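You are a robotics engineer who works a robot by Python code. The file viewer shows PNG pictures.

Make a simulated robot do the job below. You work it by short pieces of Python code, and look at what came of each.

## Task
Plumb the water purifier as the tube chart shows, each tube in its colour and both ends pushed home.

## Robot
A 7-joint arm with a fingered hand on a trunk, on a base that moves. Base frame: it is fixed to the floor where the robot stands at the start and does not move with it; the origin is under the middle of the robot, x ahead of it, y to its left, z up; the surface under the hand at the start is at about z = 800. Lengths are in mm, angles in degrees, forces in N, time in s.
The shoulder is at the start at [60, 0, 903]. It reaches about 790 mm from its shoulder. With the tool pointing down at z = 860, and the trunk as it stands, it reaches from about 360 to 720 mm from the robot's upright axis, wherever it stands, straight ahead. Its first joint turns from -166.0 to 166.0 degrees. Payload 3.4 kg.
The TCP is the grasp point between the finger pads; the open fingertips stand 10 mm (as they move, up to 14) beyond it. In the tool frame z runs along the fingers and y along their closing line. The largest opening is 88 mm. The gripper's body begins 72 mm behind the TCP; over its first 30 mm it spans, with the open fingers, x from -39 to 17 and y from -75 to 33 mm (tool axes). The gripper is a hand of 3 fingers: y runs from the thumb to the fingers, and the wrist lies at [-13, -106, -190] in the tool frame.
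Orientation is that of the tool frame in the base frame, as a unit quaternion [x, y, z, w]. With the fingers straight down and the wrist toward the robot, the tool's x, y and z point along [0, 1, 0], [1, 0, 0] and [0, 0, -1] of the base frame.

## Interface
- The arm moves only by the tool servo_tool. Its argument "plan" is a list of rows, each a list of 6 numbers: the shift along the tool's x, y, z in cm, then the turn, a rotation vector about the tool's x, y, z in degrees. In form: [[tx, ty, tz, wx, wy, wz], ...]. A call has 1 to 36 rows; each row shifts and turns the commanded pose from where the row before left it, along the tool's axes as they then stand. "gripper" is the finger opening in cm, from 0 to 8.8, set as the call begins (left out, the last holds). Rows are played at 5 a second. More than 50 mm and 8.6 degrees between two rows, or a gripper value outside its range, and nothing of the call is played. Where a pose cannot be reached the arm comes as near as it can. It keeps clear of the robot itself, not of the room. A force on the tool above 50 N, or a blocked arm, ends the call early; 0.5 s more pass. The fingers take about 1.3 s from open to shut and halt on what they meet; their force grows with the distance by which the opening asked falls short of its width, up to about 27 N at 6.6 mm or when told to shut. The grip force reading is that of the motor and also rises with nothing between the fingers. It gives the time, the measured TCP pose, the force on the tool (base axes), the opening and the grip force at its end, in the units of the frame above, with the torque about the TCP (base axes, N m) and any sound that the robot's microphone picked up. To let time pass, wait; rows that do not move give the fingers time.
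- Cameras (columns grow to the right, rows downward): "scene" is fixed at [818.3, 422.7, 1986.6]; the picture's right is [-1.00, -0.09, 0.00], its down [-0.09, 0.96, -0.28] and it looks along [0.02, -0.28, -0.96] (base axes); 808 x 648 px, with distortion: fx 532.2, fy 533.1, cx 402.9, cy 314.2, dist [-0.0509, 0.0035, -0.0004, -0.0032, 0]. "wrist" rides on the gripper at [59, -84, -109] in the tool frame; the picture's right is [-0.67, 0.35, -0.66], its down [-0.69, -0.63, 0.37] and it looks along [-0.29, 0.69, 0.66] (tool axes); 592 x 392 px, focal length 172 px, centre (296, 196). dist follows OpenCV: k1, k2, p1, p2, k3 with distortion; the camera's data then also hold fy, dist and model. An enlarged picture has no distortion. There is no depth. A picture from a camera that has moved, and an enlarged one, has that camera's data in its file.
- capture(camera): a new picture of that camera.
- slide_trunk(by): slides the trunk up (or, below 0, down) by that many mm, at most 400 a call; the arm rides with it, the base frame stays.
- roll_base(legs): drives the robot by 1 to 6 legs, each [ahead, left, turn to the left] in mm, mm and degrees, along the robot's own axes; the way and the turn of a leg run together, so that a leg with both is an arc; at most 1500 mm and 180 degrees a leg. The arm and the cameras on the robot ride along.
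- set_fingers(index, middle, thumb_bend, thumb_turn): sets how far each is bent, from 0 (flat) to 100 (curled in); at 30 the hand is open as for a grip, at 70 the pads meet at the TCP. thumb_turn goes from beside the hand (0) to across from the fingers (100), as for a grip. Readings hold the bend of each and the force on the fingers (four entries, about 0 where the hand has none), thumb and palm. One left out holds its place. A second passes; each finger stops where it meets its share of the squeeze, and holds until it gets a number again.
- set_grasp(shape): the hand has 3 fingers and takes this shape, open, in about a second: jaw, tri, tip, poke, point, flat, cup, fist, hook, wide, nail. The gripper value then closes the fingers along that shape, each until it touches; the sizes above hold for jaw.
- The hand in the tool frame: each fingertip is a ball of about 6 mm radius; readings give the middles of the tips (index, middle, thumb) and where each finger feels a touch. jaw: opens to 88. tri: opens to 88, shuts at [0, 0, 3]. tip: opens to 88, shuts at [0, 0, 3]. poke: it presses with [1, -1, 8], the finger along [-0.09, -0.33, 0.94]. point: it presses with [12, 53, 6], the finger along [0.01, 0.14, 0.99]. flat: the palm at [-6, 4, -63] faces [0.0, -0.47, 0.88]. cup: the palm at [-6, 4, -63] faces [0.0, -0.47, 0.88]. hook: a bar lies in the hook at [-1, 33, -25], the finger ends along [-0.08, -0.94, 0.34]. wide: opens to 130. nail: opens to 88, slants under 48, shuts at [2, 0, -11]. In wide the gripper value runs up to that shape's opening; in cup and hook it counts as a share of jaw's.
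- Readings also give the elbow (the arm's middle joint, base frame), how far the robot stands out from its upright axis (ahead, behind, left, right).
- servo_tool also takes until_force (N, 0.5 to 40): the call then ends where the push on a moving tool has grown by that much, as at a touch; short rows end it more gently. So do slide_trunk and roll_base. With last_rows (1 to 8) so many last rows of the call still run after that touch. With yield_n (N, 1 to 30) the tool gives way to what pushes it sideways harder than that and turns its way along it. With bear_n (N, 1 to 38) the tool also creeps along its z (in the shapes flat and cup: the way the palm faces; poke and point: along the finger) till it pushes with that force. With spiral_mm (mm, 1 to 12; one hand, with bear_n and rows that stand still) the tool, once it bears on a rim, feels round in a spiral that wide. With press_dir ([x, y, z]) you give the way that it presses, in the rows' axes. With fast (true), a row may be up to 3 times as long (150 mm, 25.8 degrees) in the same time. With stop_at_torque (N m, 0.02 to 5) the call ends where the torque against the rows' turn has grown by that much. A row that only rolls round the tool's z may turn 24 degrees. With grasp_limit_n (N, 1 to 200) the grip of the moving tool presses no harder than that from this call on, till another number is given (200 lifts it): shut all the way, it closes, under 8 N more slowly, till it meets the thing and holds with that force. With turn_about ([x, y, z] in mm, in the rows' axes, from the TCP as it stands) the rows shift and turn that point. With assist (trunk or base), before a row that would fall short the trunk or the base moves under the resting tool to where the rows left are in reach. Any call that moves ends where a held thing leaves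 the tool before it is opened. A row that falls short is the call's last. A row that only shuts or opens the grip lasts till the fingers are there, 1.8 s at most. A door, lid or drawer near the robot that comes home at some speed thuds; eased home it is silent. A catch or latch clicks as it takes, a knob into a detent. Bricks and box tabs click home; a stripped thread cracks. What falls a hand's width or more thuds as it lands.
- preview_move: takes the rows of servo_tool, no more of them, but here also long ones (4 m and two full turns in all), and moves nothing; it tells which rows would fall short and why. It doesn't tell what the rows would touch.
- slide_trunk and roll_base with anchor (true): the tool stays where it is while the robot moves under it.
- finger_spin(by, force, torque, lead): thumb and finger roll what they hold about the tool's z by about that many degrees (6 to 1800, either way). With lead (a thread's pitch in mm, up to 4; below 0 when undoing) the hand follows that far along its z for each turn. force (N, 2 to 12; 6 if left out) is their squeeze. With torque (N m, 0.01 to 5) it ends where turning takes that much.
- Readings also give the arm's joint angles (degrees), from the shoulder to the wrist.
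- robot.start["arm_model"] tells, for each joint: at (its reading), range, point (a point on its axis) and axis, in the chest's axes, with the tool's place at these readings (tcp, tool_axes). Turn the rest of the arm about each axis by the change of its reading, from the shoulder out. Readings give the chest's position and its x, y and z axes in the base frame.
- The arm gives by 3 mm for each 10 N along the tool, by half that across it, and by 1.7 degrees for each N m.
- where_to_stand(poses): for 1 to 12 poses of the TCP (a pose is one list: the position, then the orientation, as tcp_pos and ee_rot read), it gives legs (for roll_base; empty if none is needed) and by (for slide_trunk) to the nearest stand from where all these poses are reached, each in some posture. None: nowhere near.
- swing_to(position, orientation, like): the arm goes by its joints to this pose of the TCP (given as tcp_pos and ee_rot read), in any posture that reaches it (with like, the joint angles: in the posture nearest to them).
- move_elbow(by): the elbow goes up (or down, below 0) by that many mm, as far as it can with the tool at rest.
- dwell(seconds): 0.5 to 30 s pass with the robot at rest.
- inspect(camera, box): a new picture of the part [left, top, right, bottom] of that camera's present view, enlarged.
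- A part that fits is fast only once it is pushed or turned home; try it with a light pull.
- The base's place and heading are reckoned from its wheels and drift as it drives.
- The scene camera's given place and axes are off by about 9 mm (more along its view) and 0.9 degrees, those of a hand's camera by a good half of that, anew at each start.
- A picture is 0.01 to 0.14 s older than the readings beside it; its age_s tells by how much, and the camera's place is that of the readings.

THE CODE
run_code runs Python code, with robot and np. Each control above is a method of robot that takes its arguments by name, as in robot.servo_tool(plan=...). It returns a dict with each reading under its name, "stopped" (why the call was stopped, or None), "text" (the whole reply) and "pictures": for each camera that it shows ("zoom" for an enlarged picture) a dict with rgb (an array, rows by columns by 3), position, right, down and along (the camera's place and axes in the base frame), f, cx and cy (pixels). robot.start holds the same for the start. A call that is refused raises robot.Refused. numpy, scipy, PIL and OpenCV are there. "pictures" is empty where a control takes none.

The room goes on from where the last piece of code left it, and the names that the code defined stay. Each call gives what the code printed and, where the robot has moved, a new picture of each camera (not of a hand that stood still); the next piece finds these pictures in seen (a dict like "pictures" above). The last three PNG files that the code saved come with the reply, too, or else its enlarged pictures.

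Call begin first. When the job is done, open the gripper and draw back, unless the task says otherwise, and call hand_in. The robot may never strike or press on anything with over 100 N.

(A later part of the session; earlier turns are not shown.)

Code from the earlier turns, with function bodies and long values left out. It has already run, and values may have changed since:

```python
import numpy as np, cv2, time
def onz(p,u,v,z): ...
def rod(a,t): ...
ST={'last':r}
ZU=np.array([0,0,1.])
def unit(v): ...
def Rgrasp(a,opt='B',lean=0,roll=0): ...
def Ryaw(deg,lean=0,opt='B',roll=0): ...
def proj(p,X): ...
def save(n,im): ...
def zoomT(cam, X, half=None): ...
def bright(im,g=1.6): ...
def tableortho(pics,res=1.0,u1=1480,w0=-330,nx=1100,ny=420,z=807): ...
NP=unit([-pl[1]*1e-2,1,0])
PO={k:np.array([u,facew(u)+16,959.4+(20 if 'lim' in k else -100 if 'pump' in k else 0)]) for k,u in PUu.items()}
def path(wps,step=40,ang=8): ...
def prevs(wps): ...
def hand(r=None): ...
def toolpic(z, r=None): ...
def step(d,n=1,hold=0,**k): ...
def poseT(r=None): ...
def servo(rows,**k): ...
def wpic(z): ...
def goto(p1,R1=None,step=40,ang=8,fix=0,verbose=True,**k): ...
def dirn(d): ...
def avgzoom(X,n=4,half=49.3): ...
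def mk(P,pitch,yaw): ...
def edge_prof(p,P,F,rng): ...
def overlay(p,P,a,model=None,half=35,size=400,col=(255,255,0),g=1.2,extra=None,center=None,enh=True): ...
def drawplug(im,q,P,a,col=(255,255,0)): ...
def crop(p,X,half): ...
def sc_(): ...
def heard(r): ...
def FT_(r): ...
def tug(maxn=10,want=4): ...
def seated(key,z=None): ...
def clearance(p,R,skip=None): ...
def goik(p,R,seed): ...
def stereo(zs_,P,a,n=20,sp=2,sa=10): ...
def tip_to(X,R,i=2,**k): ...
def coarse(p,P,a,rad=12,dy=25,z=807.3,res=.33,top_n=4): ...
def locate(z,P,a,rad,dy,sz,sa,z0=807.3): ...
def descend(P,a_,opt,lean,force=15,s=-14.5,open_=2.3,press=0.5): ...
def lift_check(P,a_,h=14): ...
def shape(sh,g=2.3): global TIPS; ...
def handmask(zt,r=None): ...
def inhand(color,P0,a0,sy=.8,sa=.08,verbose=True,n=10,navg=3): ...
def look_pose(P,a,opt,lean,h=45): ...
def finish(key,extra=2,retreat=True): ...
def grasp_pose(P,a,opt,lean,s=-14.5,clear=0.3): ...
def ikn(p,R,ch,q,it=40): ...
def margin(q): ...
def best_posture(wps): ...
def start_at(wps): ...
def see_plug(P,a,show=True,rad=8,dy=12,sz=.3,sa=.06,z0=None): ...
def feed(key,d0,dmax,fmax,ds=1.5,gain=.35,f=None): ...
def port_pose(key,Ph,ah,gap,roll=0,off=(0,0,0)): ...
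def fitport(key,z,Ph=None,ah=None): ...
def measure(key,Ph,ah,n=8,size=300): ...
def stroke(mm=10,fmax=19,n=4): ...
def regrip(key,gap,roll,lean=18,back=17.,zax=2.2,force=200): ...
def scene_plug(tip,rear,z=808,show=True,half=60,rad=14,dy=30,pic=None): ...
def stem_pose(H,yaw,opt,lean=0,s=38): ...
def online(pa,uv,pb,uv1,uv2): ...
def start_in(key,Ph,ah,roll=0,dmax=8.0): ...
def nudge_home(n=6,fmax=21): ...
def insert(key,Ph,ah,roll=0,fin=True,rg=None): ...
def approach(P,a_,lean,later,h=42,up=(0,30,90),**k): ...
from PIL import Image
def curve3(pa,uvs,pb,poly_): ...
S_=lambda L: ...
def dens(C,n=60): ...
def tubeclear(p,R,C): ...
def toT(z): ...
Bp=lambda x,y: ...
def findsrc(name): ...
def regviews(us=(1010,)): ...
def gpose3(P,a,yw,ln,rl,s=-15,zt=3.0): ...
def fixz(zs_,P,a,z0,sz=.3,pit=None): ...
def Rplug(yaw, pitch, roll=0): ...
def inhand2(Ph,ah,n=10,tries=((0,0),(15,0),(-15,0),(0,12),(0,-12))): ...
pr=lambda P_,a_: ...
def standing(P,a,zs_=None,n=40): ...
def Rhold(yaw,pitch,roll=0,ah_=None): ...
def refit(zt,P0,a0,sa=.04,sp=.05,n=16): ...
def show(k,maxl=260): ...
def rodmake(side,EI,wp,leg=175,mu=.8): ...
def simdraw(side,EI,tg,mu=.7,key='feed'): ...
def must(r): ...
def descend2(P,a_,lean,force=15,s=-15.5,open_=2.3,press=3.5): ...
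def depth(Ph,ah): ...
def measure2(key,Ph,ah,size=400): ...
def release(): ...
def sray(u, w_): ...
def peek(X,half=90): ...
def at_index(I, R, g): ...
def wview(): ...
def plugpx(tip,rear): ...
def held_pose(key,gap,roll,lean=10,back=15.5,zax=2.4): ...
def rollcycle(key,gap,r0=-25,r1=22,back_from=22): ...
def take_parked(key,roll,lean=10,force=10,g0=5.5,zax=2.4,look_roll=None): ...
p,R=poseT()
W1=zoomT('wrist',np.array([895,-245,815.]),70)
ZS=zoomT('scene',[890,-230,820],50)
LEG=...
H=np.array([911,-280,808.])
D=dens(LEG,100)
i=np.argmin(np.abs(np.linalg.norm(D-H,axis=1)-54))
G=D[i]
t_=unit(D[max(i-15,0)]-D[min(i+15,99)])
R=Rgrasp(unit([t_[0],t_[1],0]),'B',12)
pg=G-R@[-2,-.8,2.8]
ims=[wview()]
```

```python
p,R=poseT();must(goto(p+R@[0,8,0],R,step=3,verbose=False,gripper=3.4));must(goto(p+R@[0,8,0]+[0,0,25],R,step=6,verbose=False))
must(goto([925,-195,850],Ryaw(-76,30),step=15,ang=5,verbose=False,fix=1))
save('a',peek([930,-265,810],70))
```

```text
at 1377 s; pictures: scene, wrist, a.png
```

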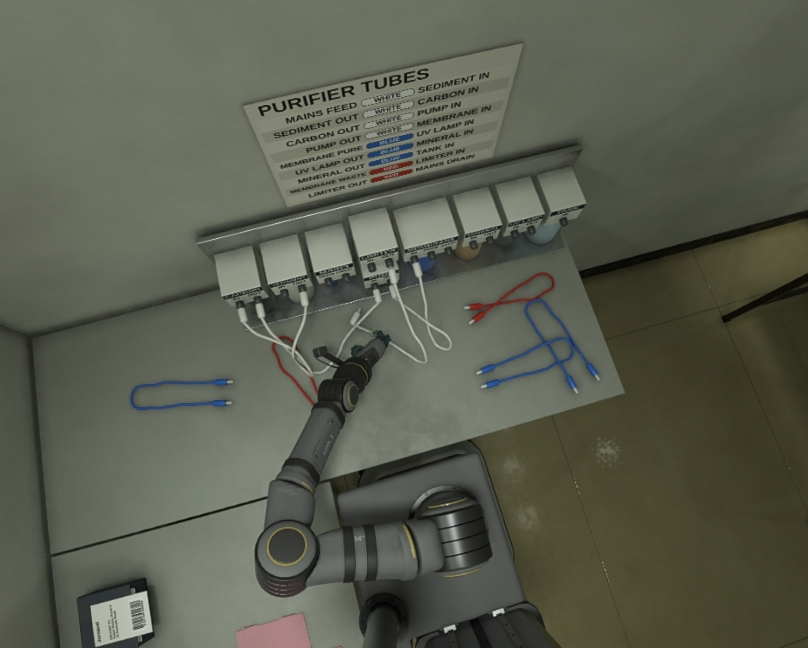

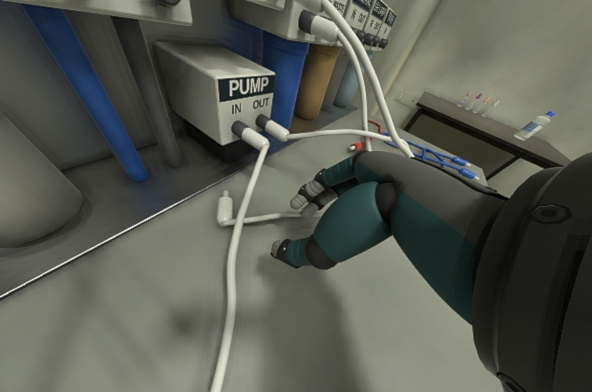

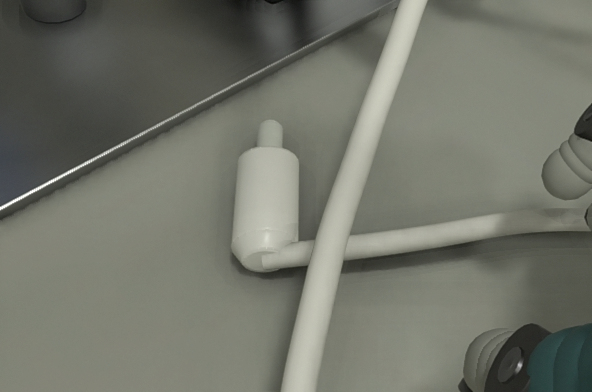

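```python
P,a=plugpx((226,192),(224,224));P,a,z=see_plug(P,a,show=False);N=P-31*a;print('neck',N)
W1=zoomT('wrist',[930,-265,810],70);ZS=zoomT('scene',[915,-240,820],40)
c=wpic(robot.capture(camera='wrist')['pictures']['wrist'])
LEG=np.array([onz(W1,x,y,z_) for (x,y),z_ in (((370,243),811),((440,232),814),((510,220),817),((585,217),819.5))]);print(LEG.round(1),[round(np.linalg.norm(q-N)) for q in LEG])
im=bright(ZS['rgb'],1.2).copy()
for q in proj(ZS,LEG)[0]:cv2.circle(im,(int(q[0]),int(q[1])),3,(255,0,0),-1)
save('a',im)
```

```text
plug [ 926.93 -278.59  808.26] yaw -132.0 pitch 0.1 score 0.76/131 moved [0.25 0.21 0.26]
neck [ 947.66 -255.54  808.21]
[[ 927.9 -241.6  811. ]
 [ 915.4 -230.5  814. ]
 [ 902.  -219.1  817. ]
 [ 889.  -204.8  819.5]] [24, 41, 59, 78]
at 1377 s; pictures: a.png
```

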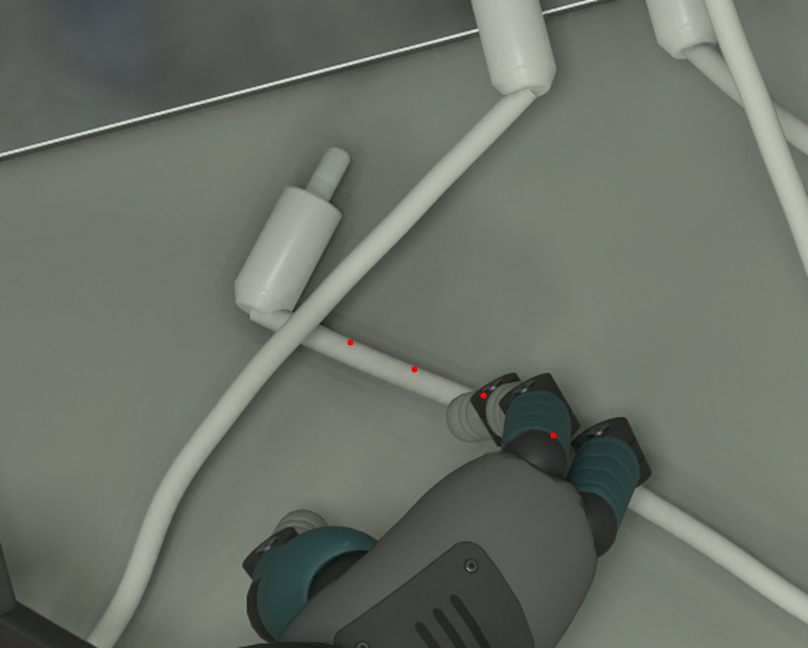

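```python
G=np.array([902.,-217.8,818.]);R=Rgrasp(dirn(-42),'B',12);pg=G-R@[-2,-.8,2.8];PG=(pg.copy(),R.copy())
must(goto(pg+[0,10,26],R,verbose=False,gripper=1.9,step=15,ang=5));must(goto(pg+[0,0,12],R,verbose=False,step=8));must(goto(pg,R,step=4,verbose=False,fix=1))
r=servo([[0]*6]*3,gripper=0.2,grasp_limit_n=5);hand();ims=[]
if ST['last']['gripper_width']>4:
    must(goto(pg+[-25,45,2],R,step=6,verbose=False));must(goto(pg+[-30,48,52],R,step=6,verbose=False));ST['last']=robot.dwell(seconds=1.5);hand()
save('a',peek(poseT()[0]+[35,-35,-25],70))
```

```text
w 4.0 ff 4.4 [0.0, 0.1, 0.0, 0.1, 0.1, 0.0] tips [[4.6, 5.9, 3.0], [-9.5, 7.0, 4.1], [0.5, -9.1, 1.2]] touch None F [0.8  0.12 0.8 ] stop None []
at 1383 s; pictures: scene, wrist, a.png
```

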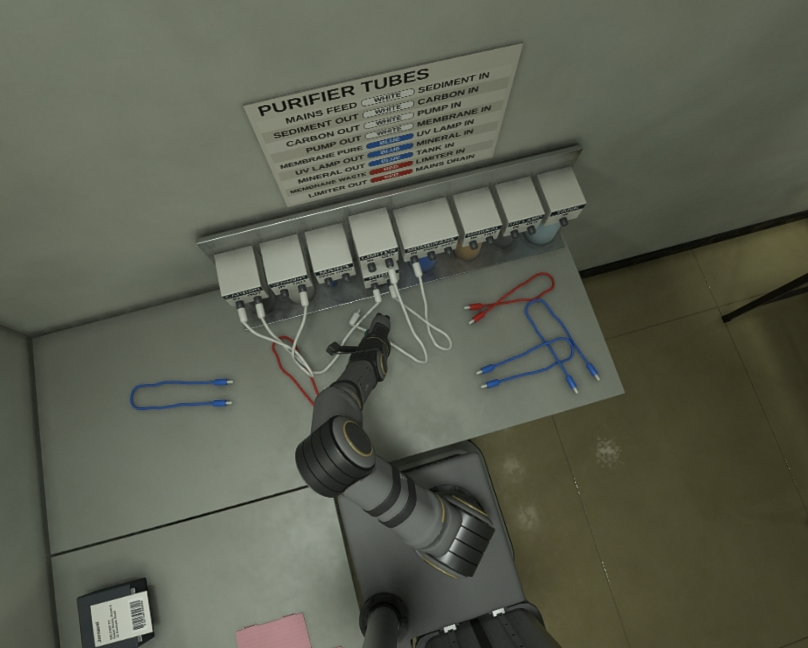

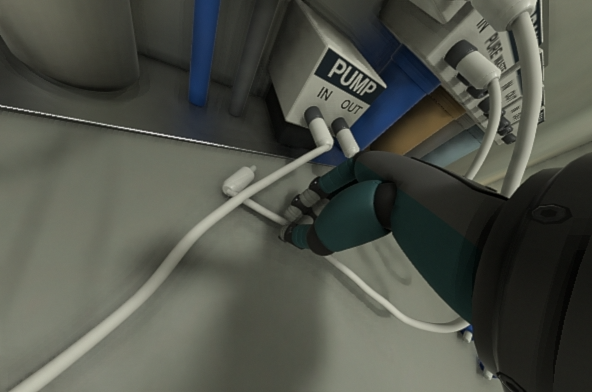

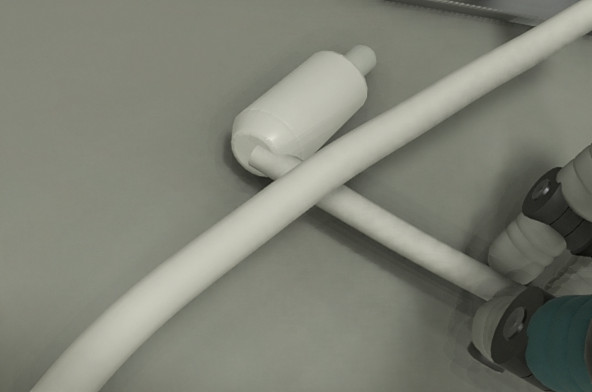

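```python
must(goto(pg+[-25,45,2],R,step=6,verbose=False));must(goto(pg+[-30,48,50],R,step=6,verbose=False));ST['last']=robot.dwell(seconds=1.5);hand()
p,_=poseT();zs=zoomT('scene',p+[35,-35,-30],30);W1=zoomT('wrist',p+[35,-35,-30],60);print(p)
save('a',np.hstack([bright(W1['rgb'],1.2),cv2.resize(bright(zs['rgb'],1.2),(489,392))]))
```

```text
w 3.9 ff 5.4 [0.1, 0.2, 0.0, 0.1, 0.0, 0.0] tips [[4.6, 5.9, 3.0], [-9.6, 7.0, 3.8], [0.5, -9.1, 1.2]] touch None F [ 0.17  0.15 -0.3 ] stop None []
[ 872.96 -171.64  870.83]
at 1393 s; pictures: scene, wrist, a.png
```

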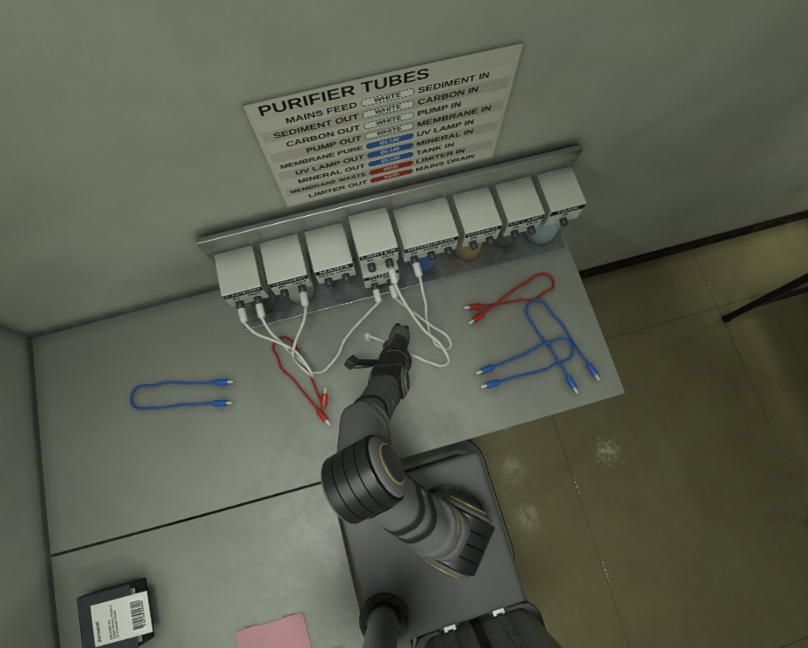

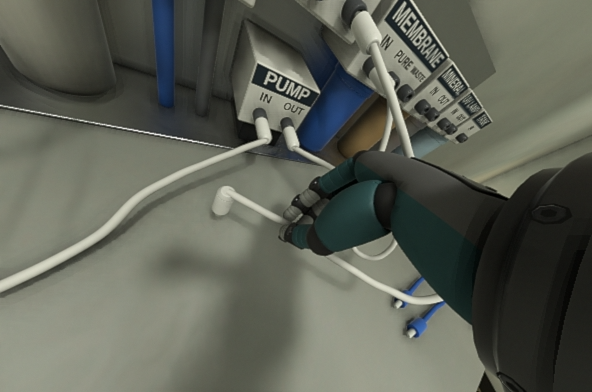

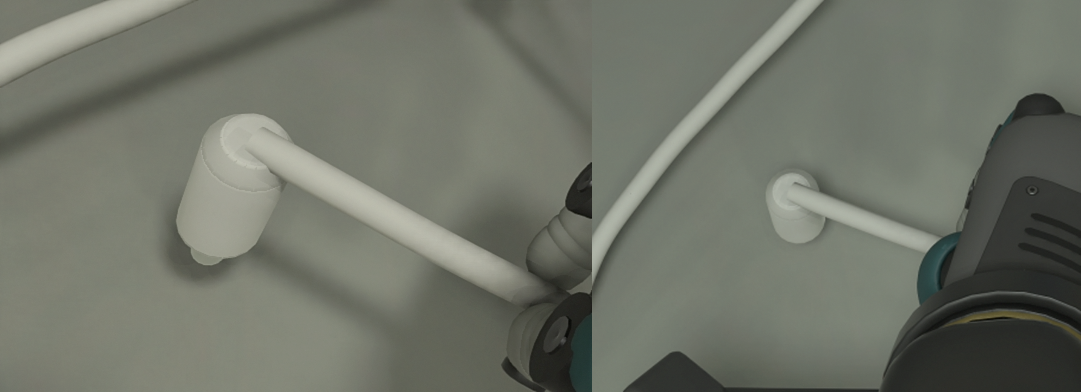

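```python
def lay(heading,touch,R,L=45,drop=40):
    p1=poseT()[0]+[0,0,-touch];wps=[(p1+[0,0,2],R),(p1+dirn(heading)*4+[0,0,-2],R)]
    for th in (18,32,46,60,72,84):
        t=np.radians(th);wps.append((p1+dirn(heading)*(2+L*np.sin(t))+[0,0,-2-(drop-2)*(1-np.cos(t))/.895],R))
    return must(servo(path(wps,step=4)))
lay(116,9,R,drop=41);ims=[wview()];p,_=poseT();print(p)
must(goto([pg[0]-12,p[1]-18,pg[2]],R,step=4,verbose=False))
must(goto(pg+[-2,4,0],R,step=4,verbose=False));ims.append(wview())
save('a',np.hstack(ims))
```

```text
[ 851.47 -129.46  819.81]
at 1410 s; pictures: scene, wrist, a.png
```

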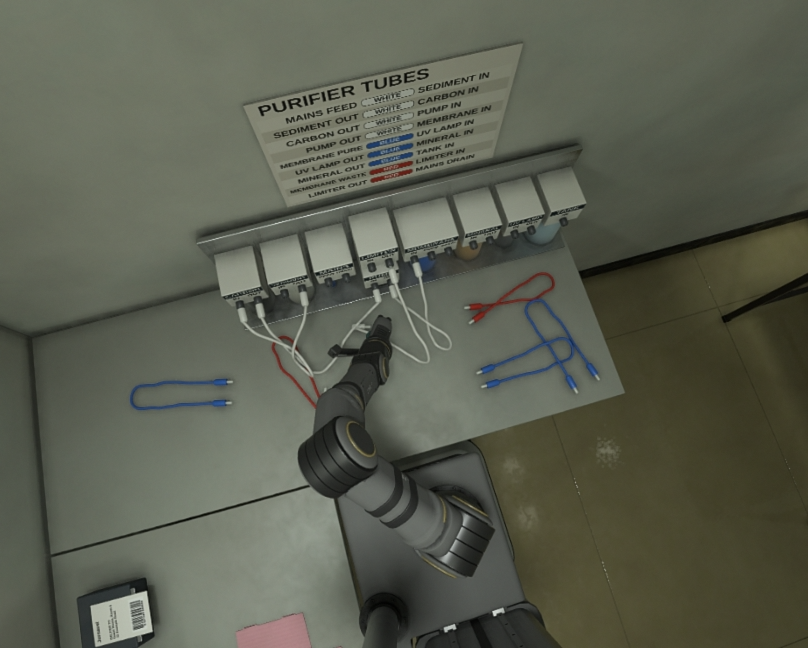

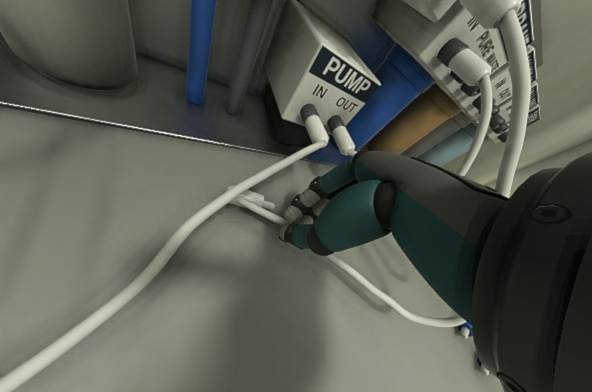

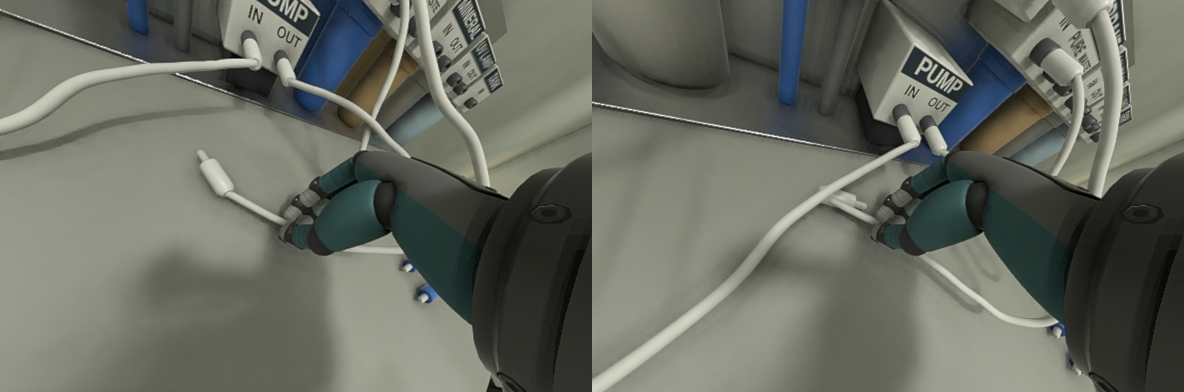

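```python
N0=np.array([947.7,-255.5,808.]);pg,R0=PG
def byneck(N,yaw=-42,dz=0):
    Q=rod(ZU,np.radians(yaw+42));return np.array([N[0],N[1],808+dz])-Q@(N0-pg),Q@R0
must(goto(*byneck((935,-200),-42,1),step=6,verbose=False));must(goto(*byneck((945,-165),-34,25),step=7,ang=3,verbose=False));must(goto(*byneck((985,-150),-30,52),step=7,ang=3,verbose=False));ST['last']=robot.dwell(seconds=1.5);ims=[wview()]
R=poseT()[1];lay(200,11,R,drop=41);ims.append(wview());hand();save('a',np.hstack(ims))
```

```text
w 3.7 ff 5.0 [0.0, 0.1, 0.0, 0.0, 0.0, 0.1] tips [[4.6, 5.9, 3.0], [-9.9, 5.7, 4.6], [0.5, -9.1, 1.2]] touch None F [ 0.32 -0.55  0.2 ] stop None []
at 1426 s; pictures: scene, wrist, a.png
```

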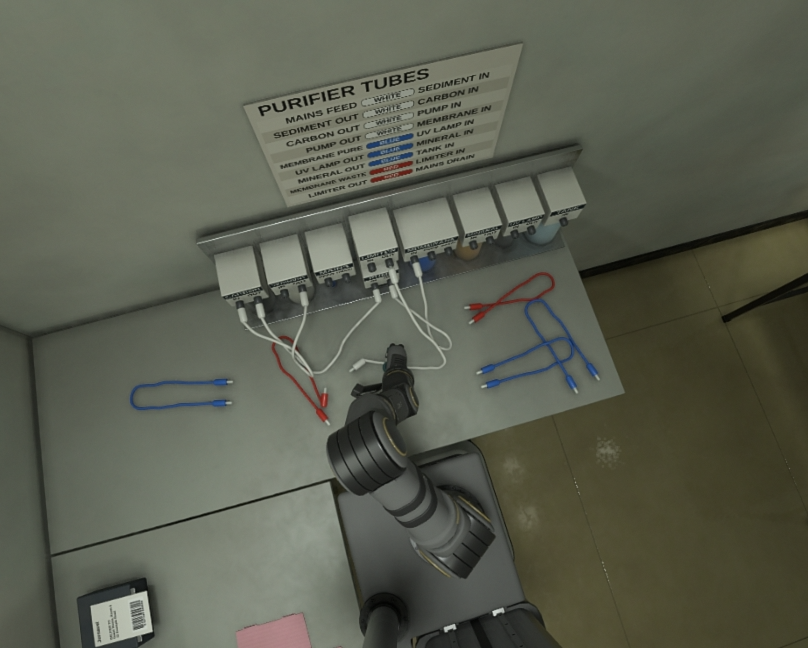

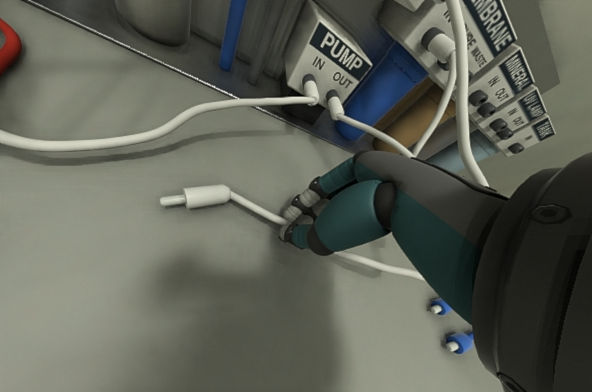

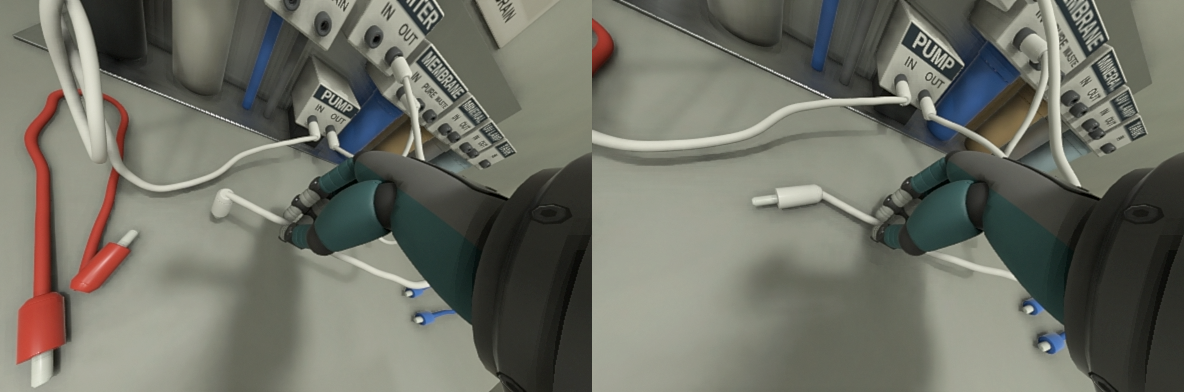

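```python
must(goto(*byneck((948,-222),-37,-1),step=4,ang=2,verbose=False));ims=[wview()]
servo([[0]*6]*4,gripper=1.3);ims.append(wview());servo([[0]*6]*4,gripper=2.4);servo([[0]*6]*4,gripper=3.4);ST['last']=robot.dwell(seconds=2);save('a',np.hstack(ims))
```

```text
at 1440 s; pictures: scene, wrist, a.png
```

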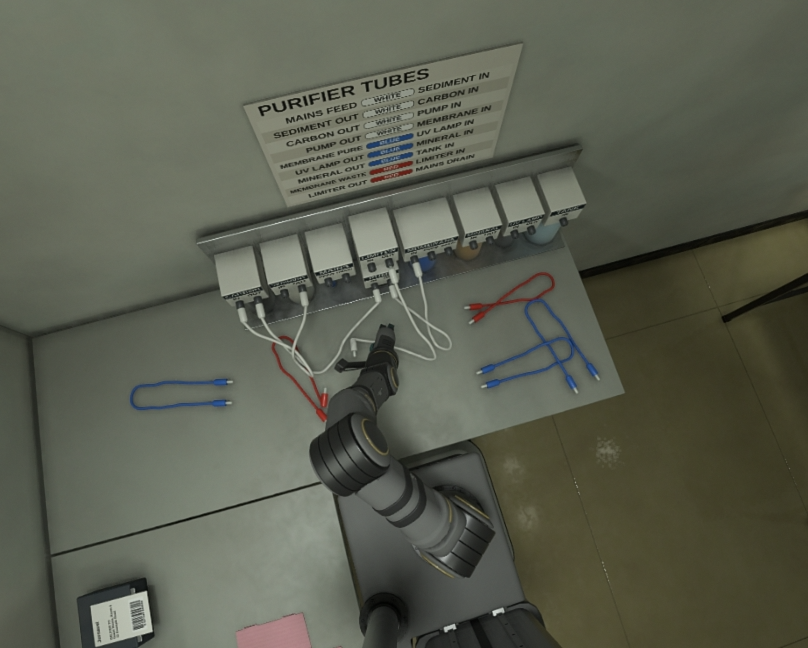

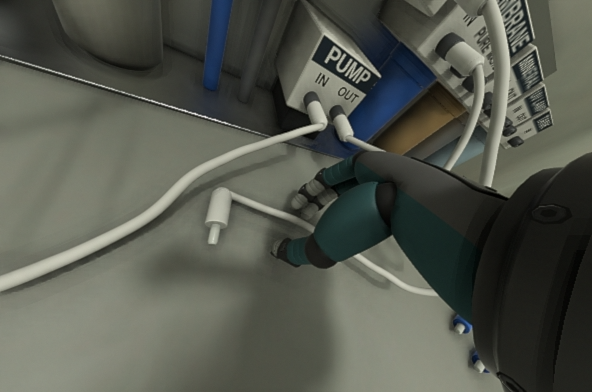

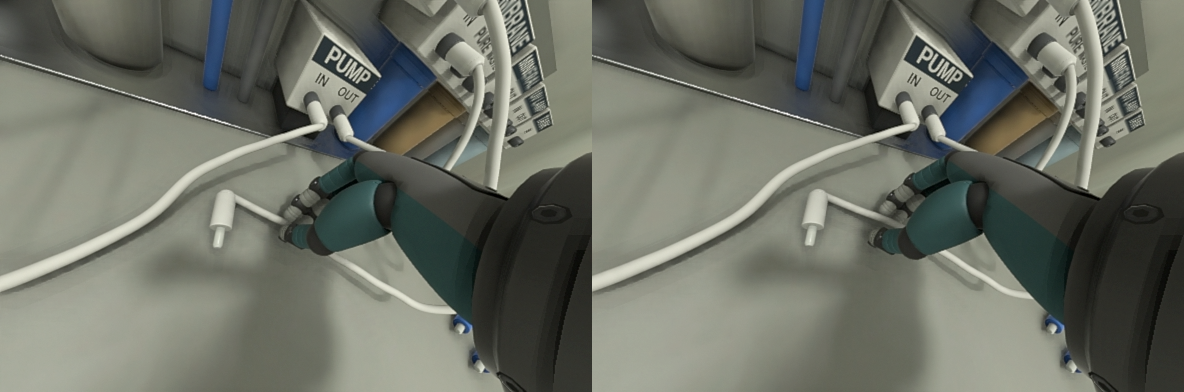

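```python
P,a=plugpx((212,242),(222,190));P,a,z=see_plug(P,a,show=False)
p,R=poseT();must(goto(p+[0,0,24],R,step=5,verbose=False))
P,a,z=see_plug(P,a,show=False);print('neck',P-31*a)
yp=np.degrees(np.arctan2(a[1],a[0]));ah_=dirn(yp-18);Pg=P-a*14.5+ah_*14.5
gp=grasp_pose(Pg,ah_,'B',0,-14.5);Rg=gp[1];yv=unit([Rg[0,1],Rg[1,1],0])
Px,ax=mk([13.5,-.8,3.3],0,0)
w=[(gp[0]-yv*38+[0,12,45],Ryaw(10,0)),(gp[0]-yv*36+[0,0,24],Rg),(gp[0]+[0,0,21],Rg),gp,(np.array([945,-160,830.]),Ryaw(20,0)),(np.array([970,-140,910.]),Ryaw(-55,8)),(np.array([1040,-195,1000.]),Ryaw(-88,8)),port_pose('sed_in',Px,ax,20,-8),port_pose('sed_in',Px,ax,-12,-8)]
print(prevs(w));save('a',overlay(z,P,a,size=260)[0])
```

```text
plug [ 957.44 -193.08  808.03] yaw 80.7 pitch -1.2 score 0.84/154 moved [-0.46  0.81  0.03]
plug [ 958.7  -192.87  808.28] yaw 80.7 pitch -1.0 score 0.85/154 moved [1.26 0.21 0.25]
neck [ 953.69 -223.46  808.81]
every row is in reach
at 1441 s; pictures: scene, wrist, a.png
```

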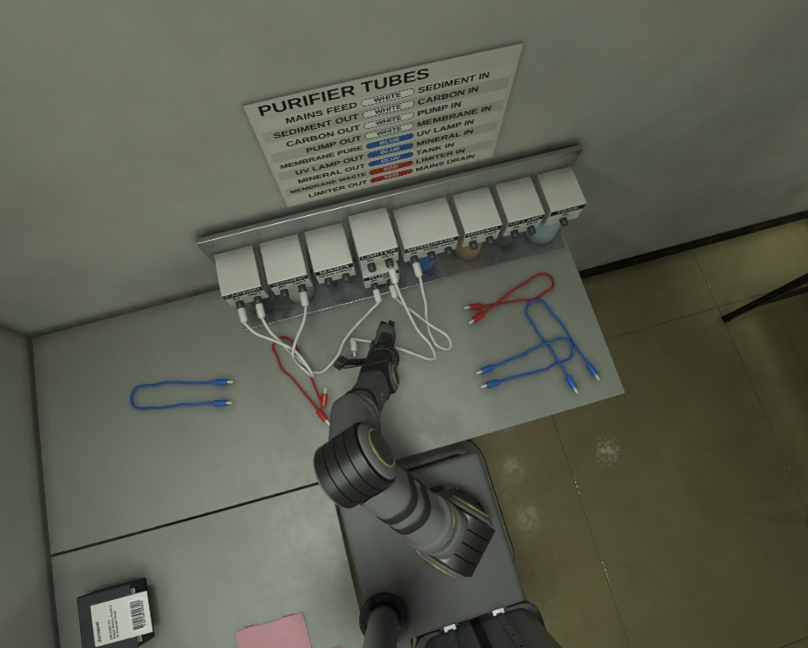

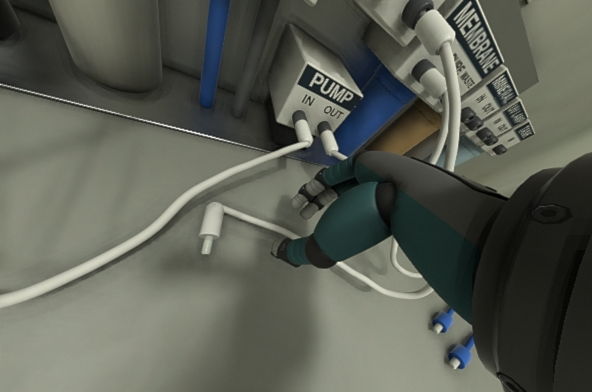

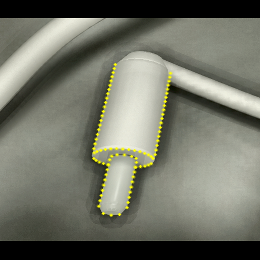

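```python
must(goto([935,-165,875],Ryaw(5,4),step=15,ang=7,verbose=False,gripper=2.4))
must(goto(gp[0]-yv*16+[5,22,60],Rg,step=15,ang=7,verbose=False))
must(goto(gp[0]-yv*18+[0,0,55],Rg,step=10,verbose=False));must(goto(gp[0]-yv*18+[0,0,22],Rg,step=8,verbose=False))
must(goto(gp[0]+[0,0,20],Rg,step=5,verbose=False,fix=1));print(FT_(servo([[0]*6]*2)))
z=avgzoom(P-8*a,2,55)[0];z['mask']=handmask(toolpic(dict(z)))['mask'];P1,a1=fixz([z],P,a,808.2,pit=-1);save('a',overlay(z,P1,a1,size=400,half=35)[0])
```

```text
[ 0.32  0.11 -0.07]
fit [ 957.64 -191.73  808.43] yaw 80.4 pitch -1.3 score 0.78
at 1451 s; pictures: scene, wrist, a.png
```

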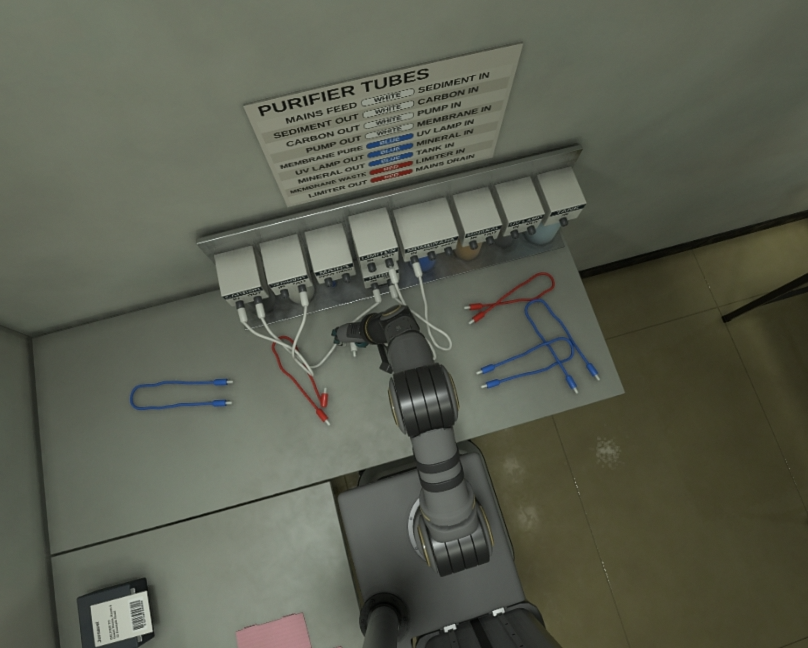

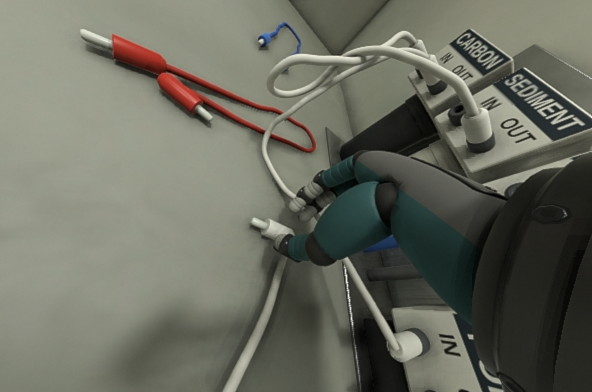

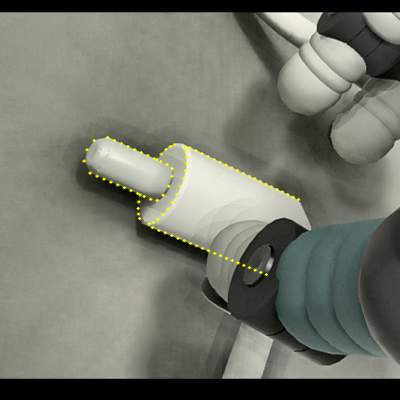

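```python
P,a=P1,a1;Pg=P-a*14.5+ah_*14.5;gp=grasp_pose(Pg,ah_,'B',0,-14.5)
must(goto(gp[0]-yv*17+[0,0,24],Rg,step=5,verbose=False));must(goto(gp[0]-yv*17+[0,0,17.5],Rg,step=4,verbose=False));must(goto(gp[0]+yv*3+[0,0,17.5],Rg,step=4,verbose=False));must(goto(gp[0]+[0,0,8],Rg,step=3,verbose=False))
save('a',peek(gp[0],50));hand()
```

```text
w 25.7 ff 0.1 [0.0, 0.0, 0.0, 0.0, 0.0, 0.0] tips [[5.2, 18.2, 2.3], [-8.8, 17.6, 3.8], [-0.2, -19.1, 2.0]] touch None F [ 0.52 -0.31  0.8 ] stop None []
at 1456 s; pictures: scene, wrist, a.png
```

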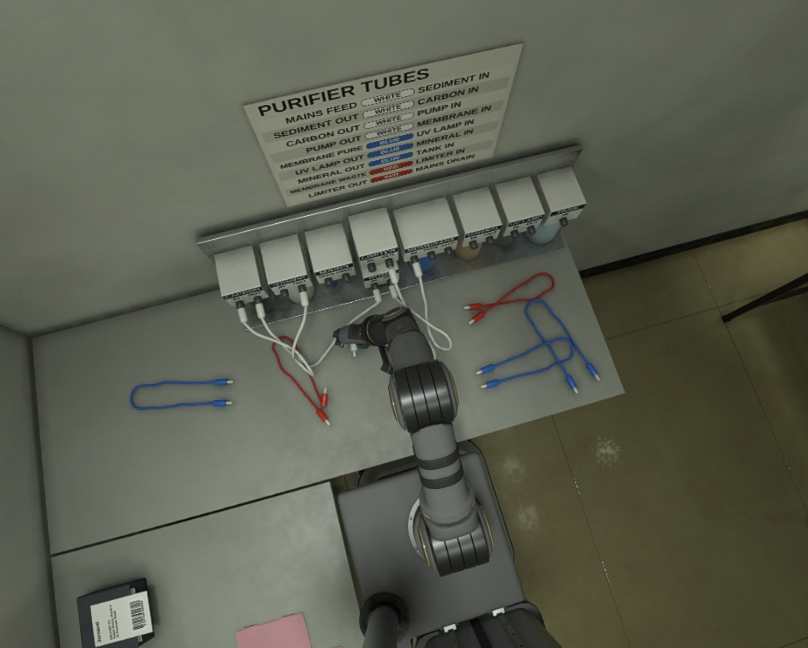

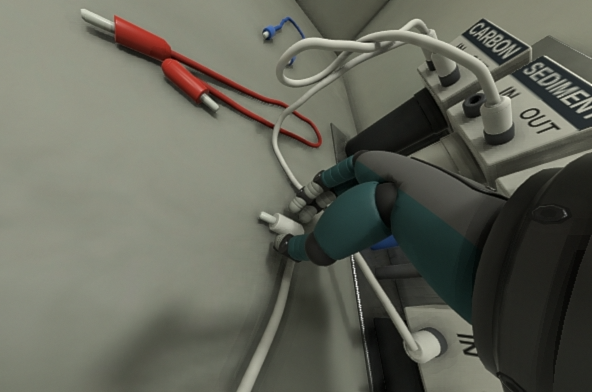

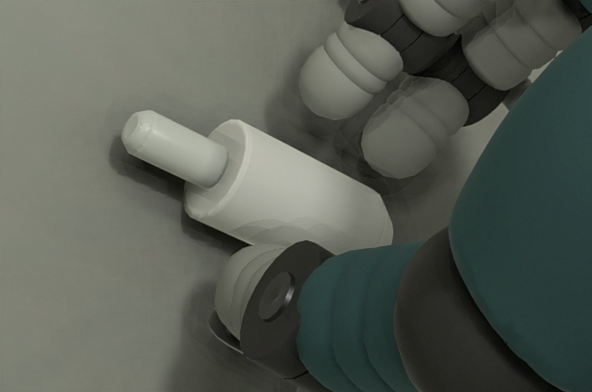

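```python
must(goto(gp[0]+[0,0,2.5],Rg,step=3,verbose=False,until_force=4))
for i in range(6):
    r=step([0,0,-1.2],1,1);f=FT_(r)
    if f[2]>3:break
print(poseT()[0]-gp[0],f,r['finger forces']);servo([[0]*6]*3,gripper=0,grasp_limit_n=14);hand()
p,R=poseT();must(goto(p+[0,2,6],R,step=4,verbose=False));must(goto(p+[-12,30,14],R,step=8,verbose=False))
p,R=poseT();z,c=avgzoom(p+R@[12,0,4],2);zt=handmask(toolpic(z));Ph,ah=refit(zt,*mk([12.5,-1,2.8],0,-5),sa=.12,sp=.08,n=14);print(depth(Ph,ah));hand()
save('ih',overlay(zt,Ph,ah,half=24,size=300)[0])
```

```text
[-0.22  0.06  0.26] [-0.03 -0.09  6.1 ] [0.0, 0.0, 0.1, 0.1, 6.2, 0.0]
w 8.4 ff 14.2 [7.2, 4.7, 0.1, 0.0, 17.1, 0.0] tips [[5.3, 10.7, 3.2], [-10.0, 9.0, 3.9], [0.0, -12.8, 3.4]] touch [[4.4, 6.6, 2.8], [-8.4, 5.1, 3.2], [1.1, -11.5, 6.1]] F [-1.83  0.81  4.3 ] stop None []
refit P [10.23 -1.57  2.88] pitch -4.0 yaw 0.4 tip [24.   -1.48  1.91] y0 -1.7 score 0.53
[1.0, 0.5, 0.2]
w 8.4 ff 14.4 [8.4, 5.5, 0.0, 0.1, 13.9, 0.0] tips [[4.7, 9.2, 2.3], [-8.8, 9.7, 3.7], [0.0, -12.8, 3.4]] touch [[4.6, 6.3, 2.9], [-8.3, 4.3, 4.1], [-0.2, -8.3, 2.3]] F [-0.88  0.23  0.5 ] stop None []
at 1462 s; pictures: scene, wrist, ih.png
```

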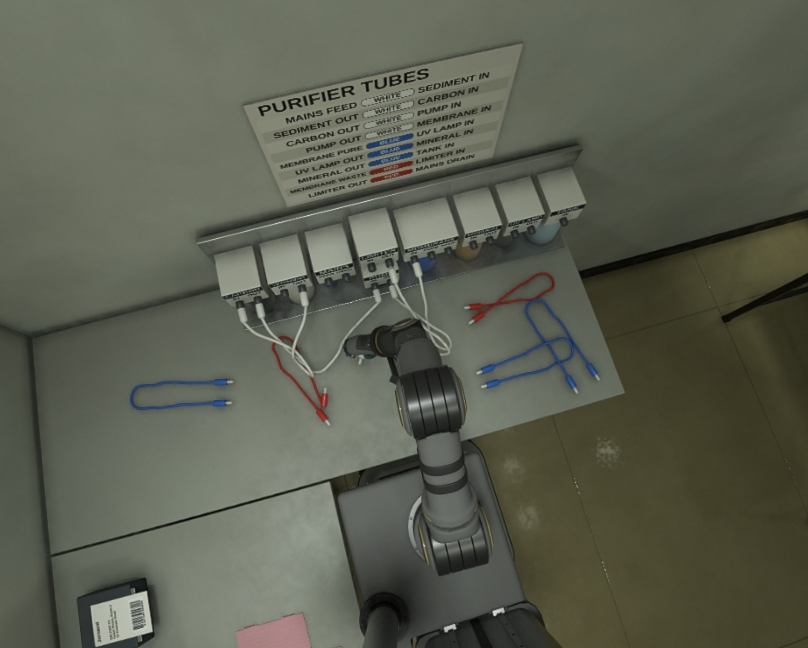

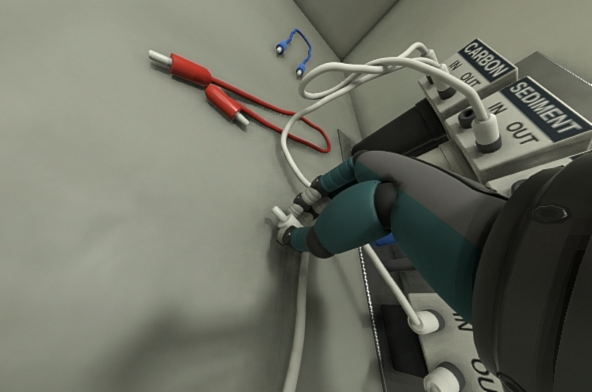

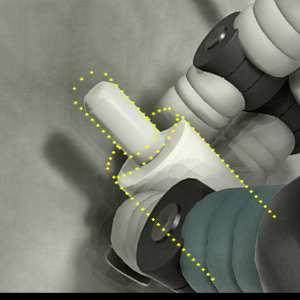

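```python
wps=[([945,-160,830],Ryaw(20,0)),([970,-140,910],Ryaw(-55,8)),([1040,-195,1000],Ryaw(-88,8))]
r=must(servo(path(wps,40,8)[:36],until_force=None) if False else servo(path(wps,40,8)[:36]))
hand();print(poseT()[0])
p,R=poseT();z,c=avgzoom(p+R@[7,0,5],2);zt=handmask(toolpic(z))
Ph,ah=refit(zt,Ph,ah,sa=.1,sp=.15)
print(depth(Ph,ah))
save('a',overlay(z,p+R@Ph,R@ah,size=400)[0]);save('b',wview())
```

```text
w 8.3 ff 15.2 [8.4, 5.8, 0.0, 0.1, 14.1, 0.0] tips [[4.7, 9.2, 2.3], [-8.6, 10.2, 4.5], [0.5, -12.1, 3.2]] touch [[3.9, 6.6, 3.1], [-8.0, 5.2, 4.2], [-0.1, -8.6, 2.8]] F [-0.13 -0.06  0.3 ] stop None []
[1039.69 -193.89  998.67]
refit P [ 6.97 -1.29  3.81] pitch -5.3 yaw -0.1 tip [20.72 -1.31  2.54] y0 -1.3 score 0.81
[1.7, 0.7, 1.2]
at 1467 s; pictures: scene, wrist, a.png, b.png
```

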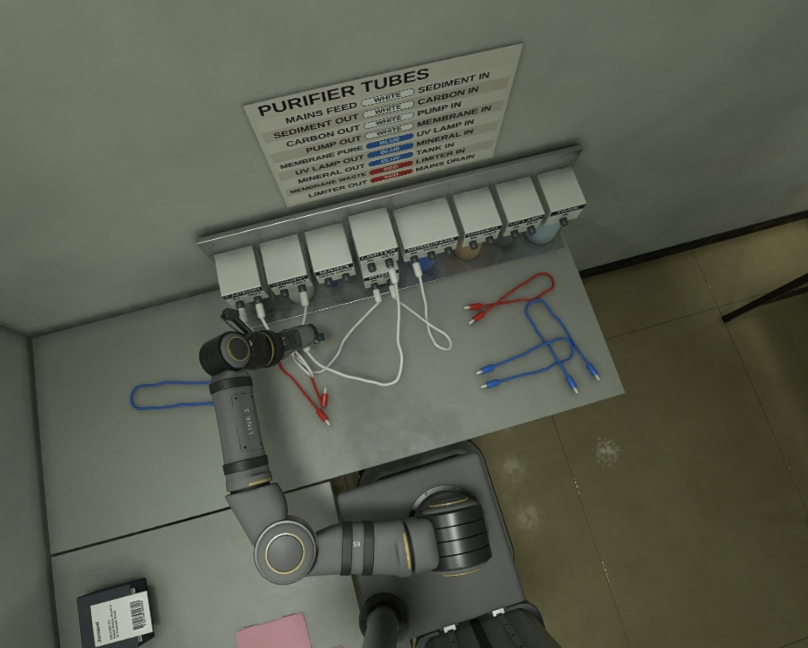

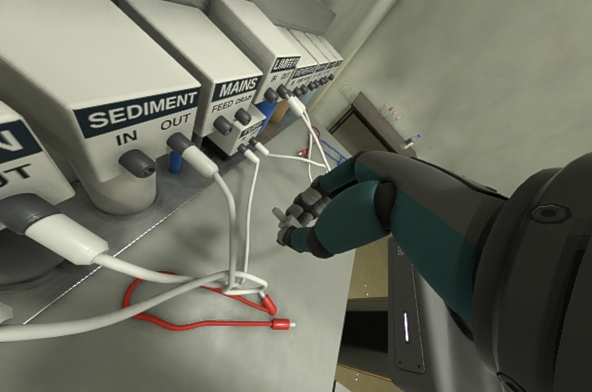

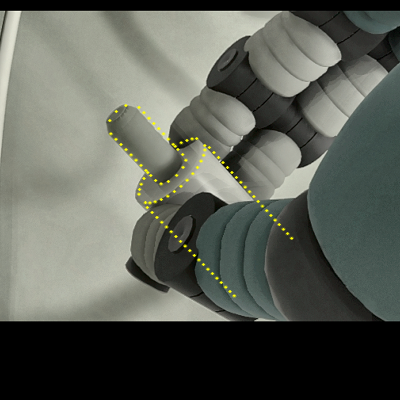

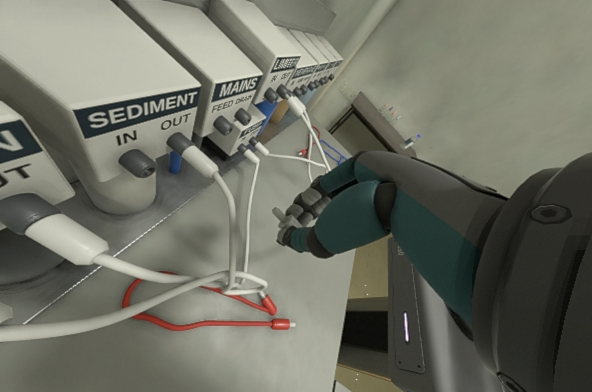

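```python
key='sed_in';roll=-8
print(clearance(*port_pose(key,Ph,ah,-8,roll)))
must(goto(*port_pose(key,Ph,ah,35,roll),step=25,verbose=False))
must(goto(*port_pose(key,Ph,ah,11,roll),step=10,verbose=False,fix=1))
Ph,ah,im=measure2(key,Ph,ah);save('a',im);hand()
```

```text
[(4.5, 'sed_out', 0), (4.9, 'block1005', 4), (5.2, 'sed_out', 1)]
refit P [ 6.91 -1.32  3.99] pitch -5.2 yaw -0.6 tip [20.65 -1.45  2.74] y0 -1.3 score 0.78
port [ 0.8  -0.48 -0.61] (31, 35) | tip-port u -1.3 gap 11.7 z 1.2 axis [-0.01 -1.    0.  ] depth [1.9, 0.9, 1.4]
w 8.3 ff 14.0 [8.4, 6.0, 0.0, 0.0, 14.1, 0.0] tips [[4.7, 9.2, 2.3], [-8.6, 10.2, 4.5], [0.5, -12.1, 3.2]] touch [[3.9, 5.7, 2.9], [-7.4, 5.5, 4.5], [-0.4, -8.2, 3.3]] F [ 0.34 -0.24  0.  ] stop None []
at 1471 s; pictures: scene, wrist, a.png
```

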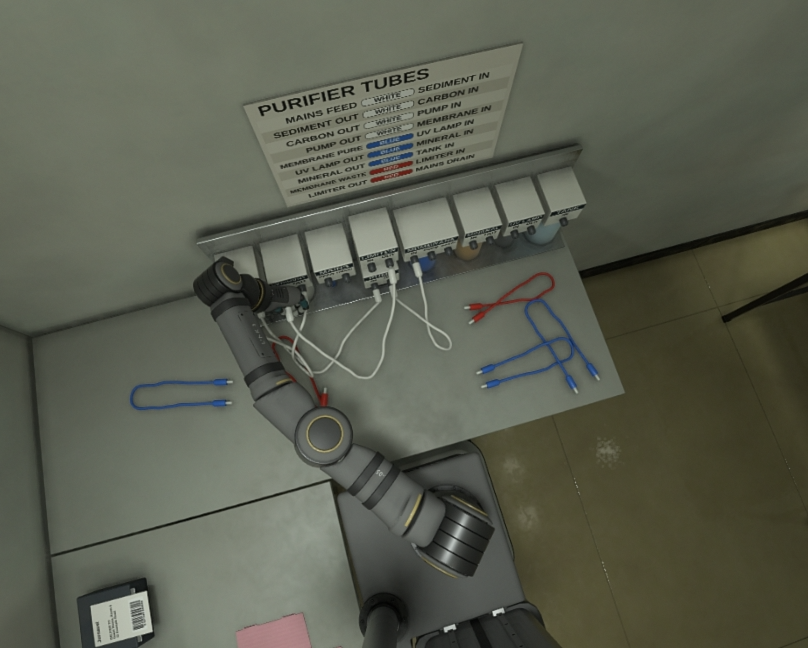

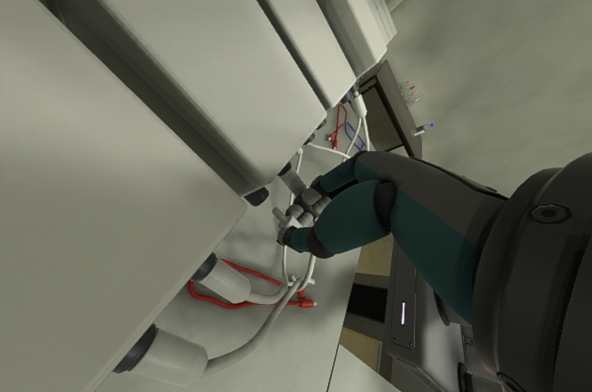

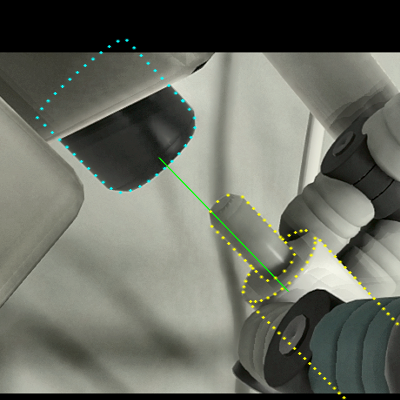

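```python
must(goto(*port_pose(key,Ph,ah,2,roll),step=4,verbose=False,fix=1))
d,snap,f=feed(key,-2,10,6.5,ds=2);hand()
save('a',peek(PO[key]+NP*10,60))
```

```text
0.0:0(-0,0) 2.0:0(-0,0) 4.0:0(-0,-0) 6.0:0(0,-0) 8.0:1(1,0) 10.0:2(0,1) lat [0.1  0.02]
w 8.3 ff 14.3 [8.2, 8.2, 0.0, 0.1, 14.3, 0.0] tips [[4.7, 9.2, 2.3], [-8.5, 8.1, 4.2], [0.5, -12.1, 3.2]] touch [[3.9, 5.4, 2.8], [-8.5, 6.4, 4.2], [0.2, -8.4, 2.8]] F [0.5  1.84 0.7 ] stop None []
at 1481 s; pictures: scene, wrist, a.png
```

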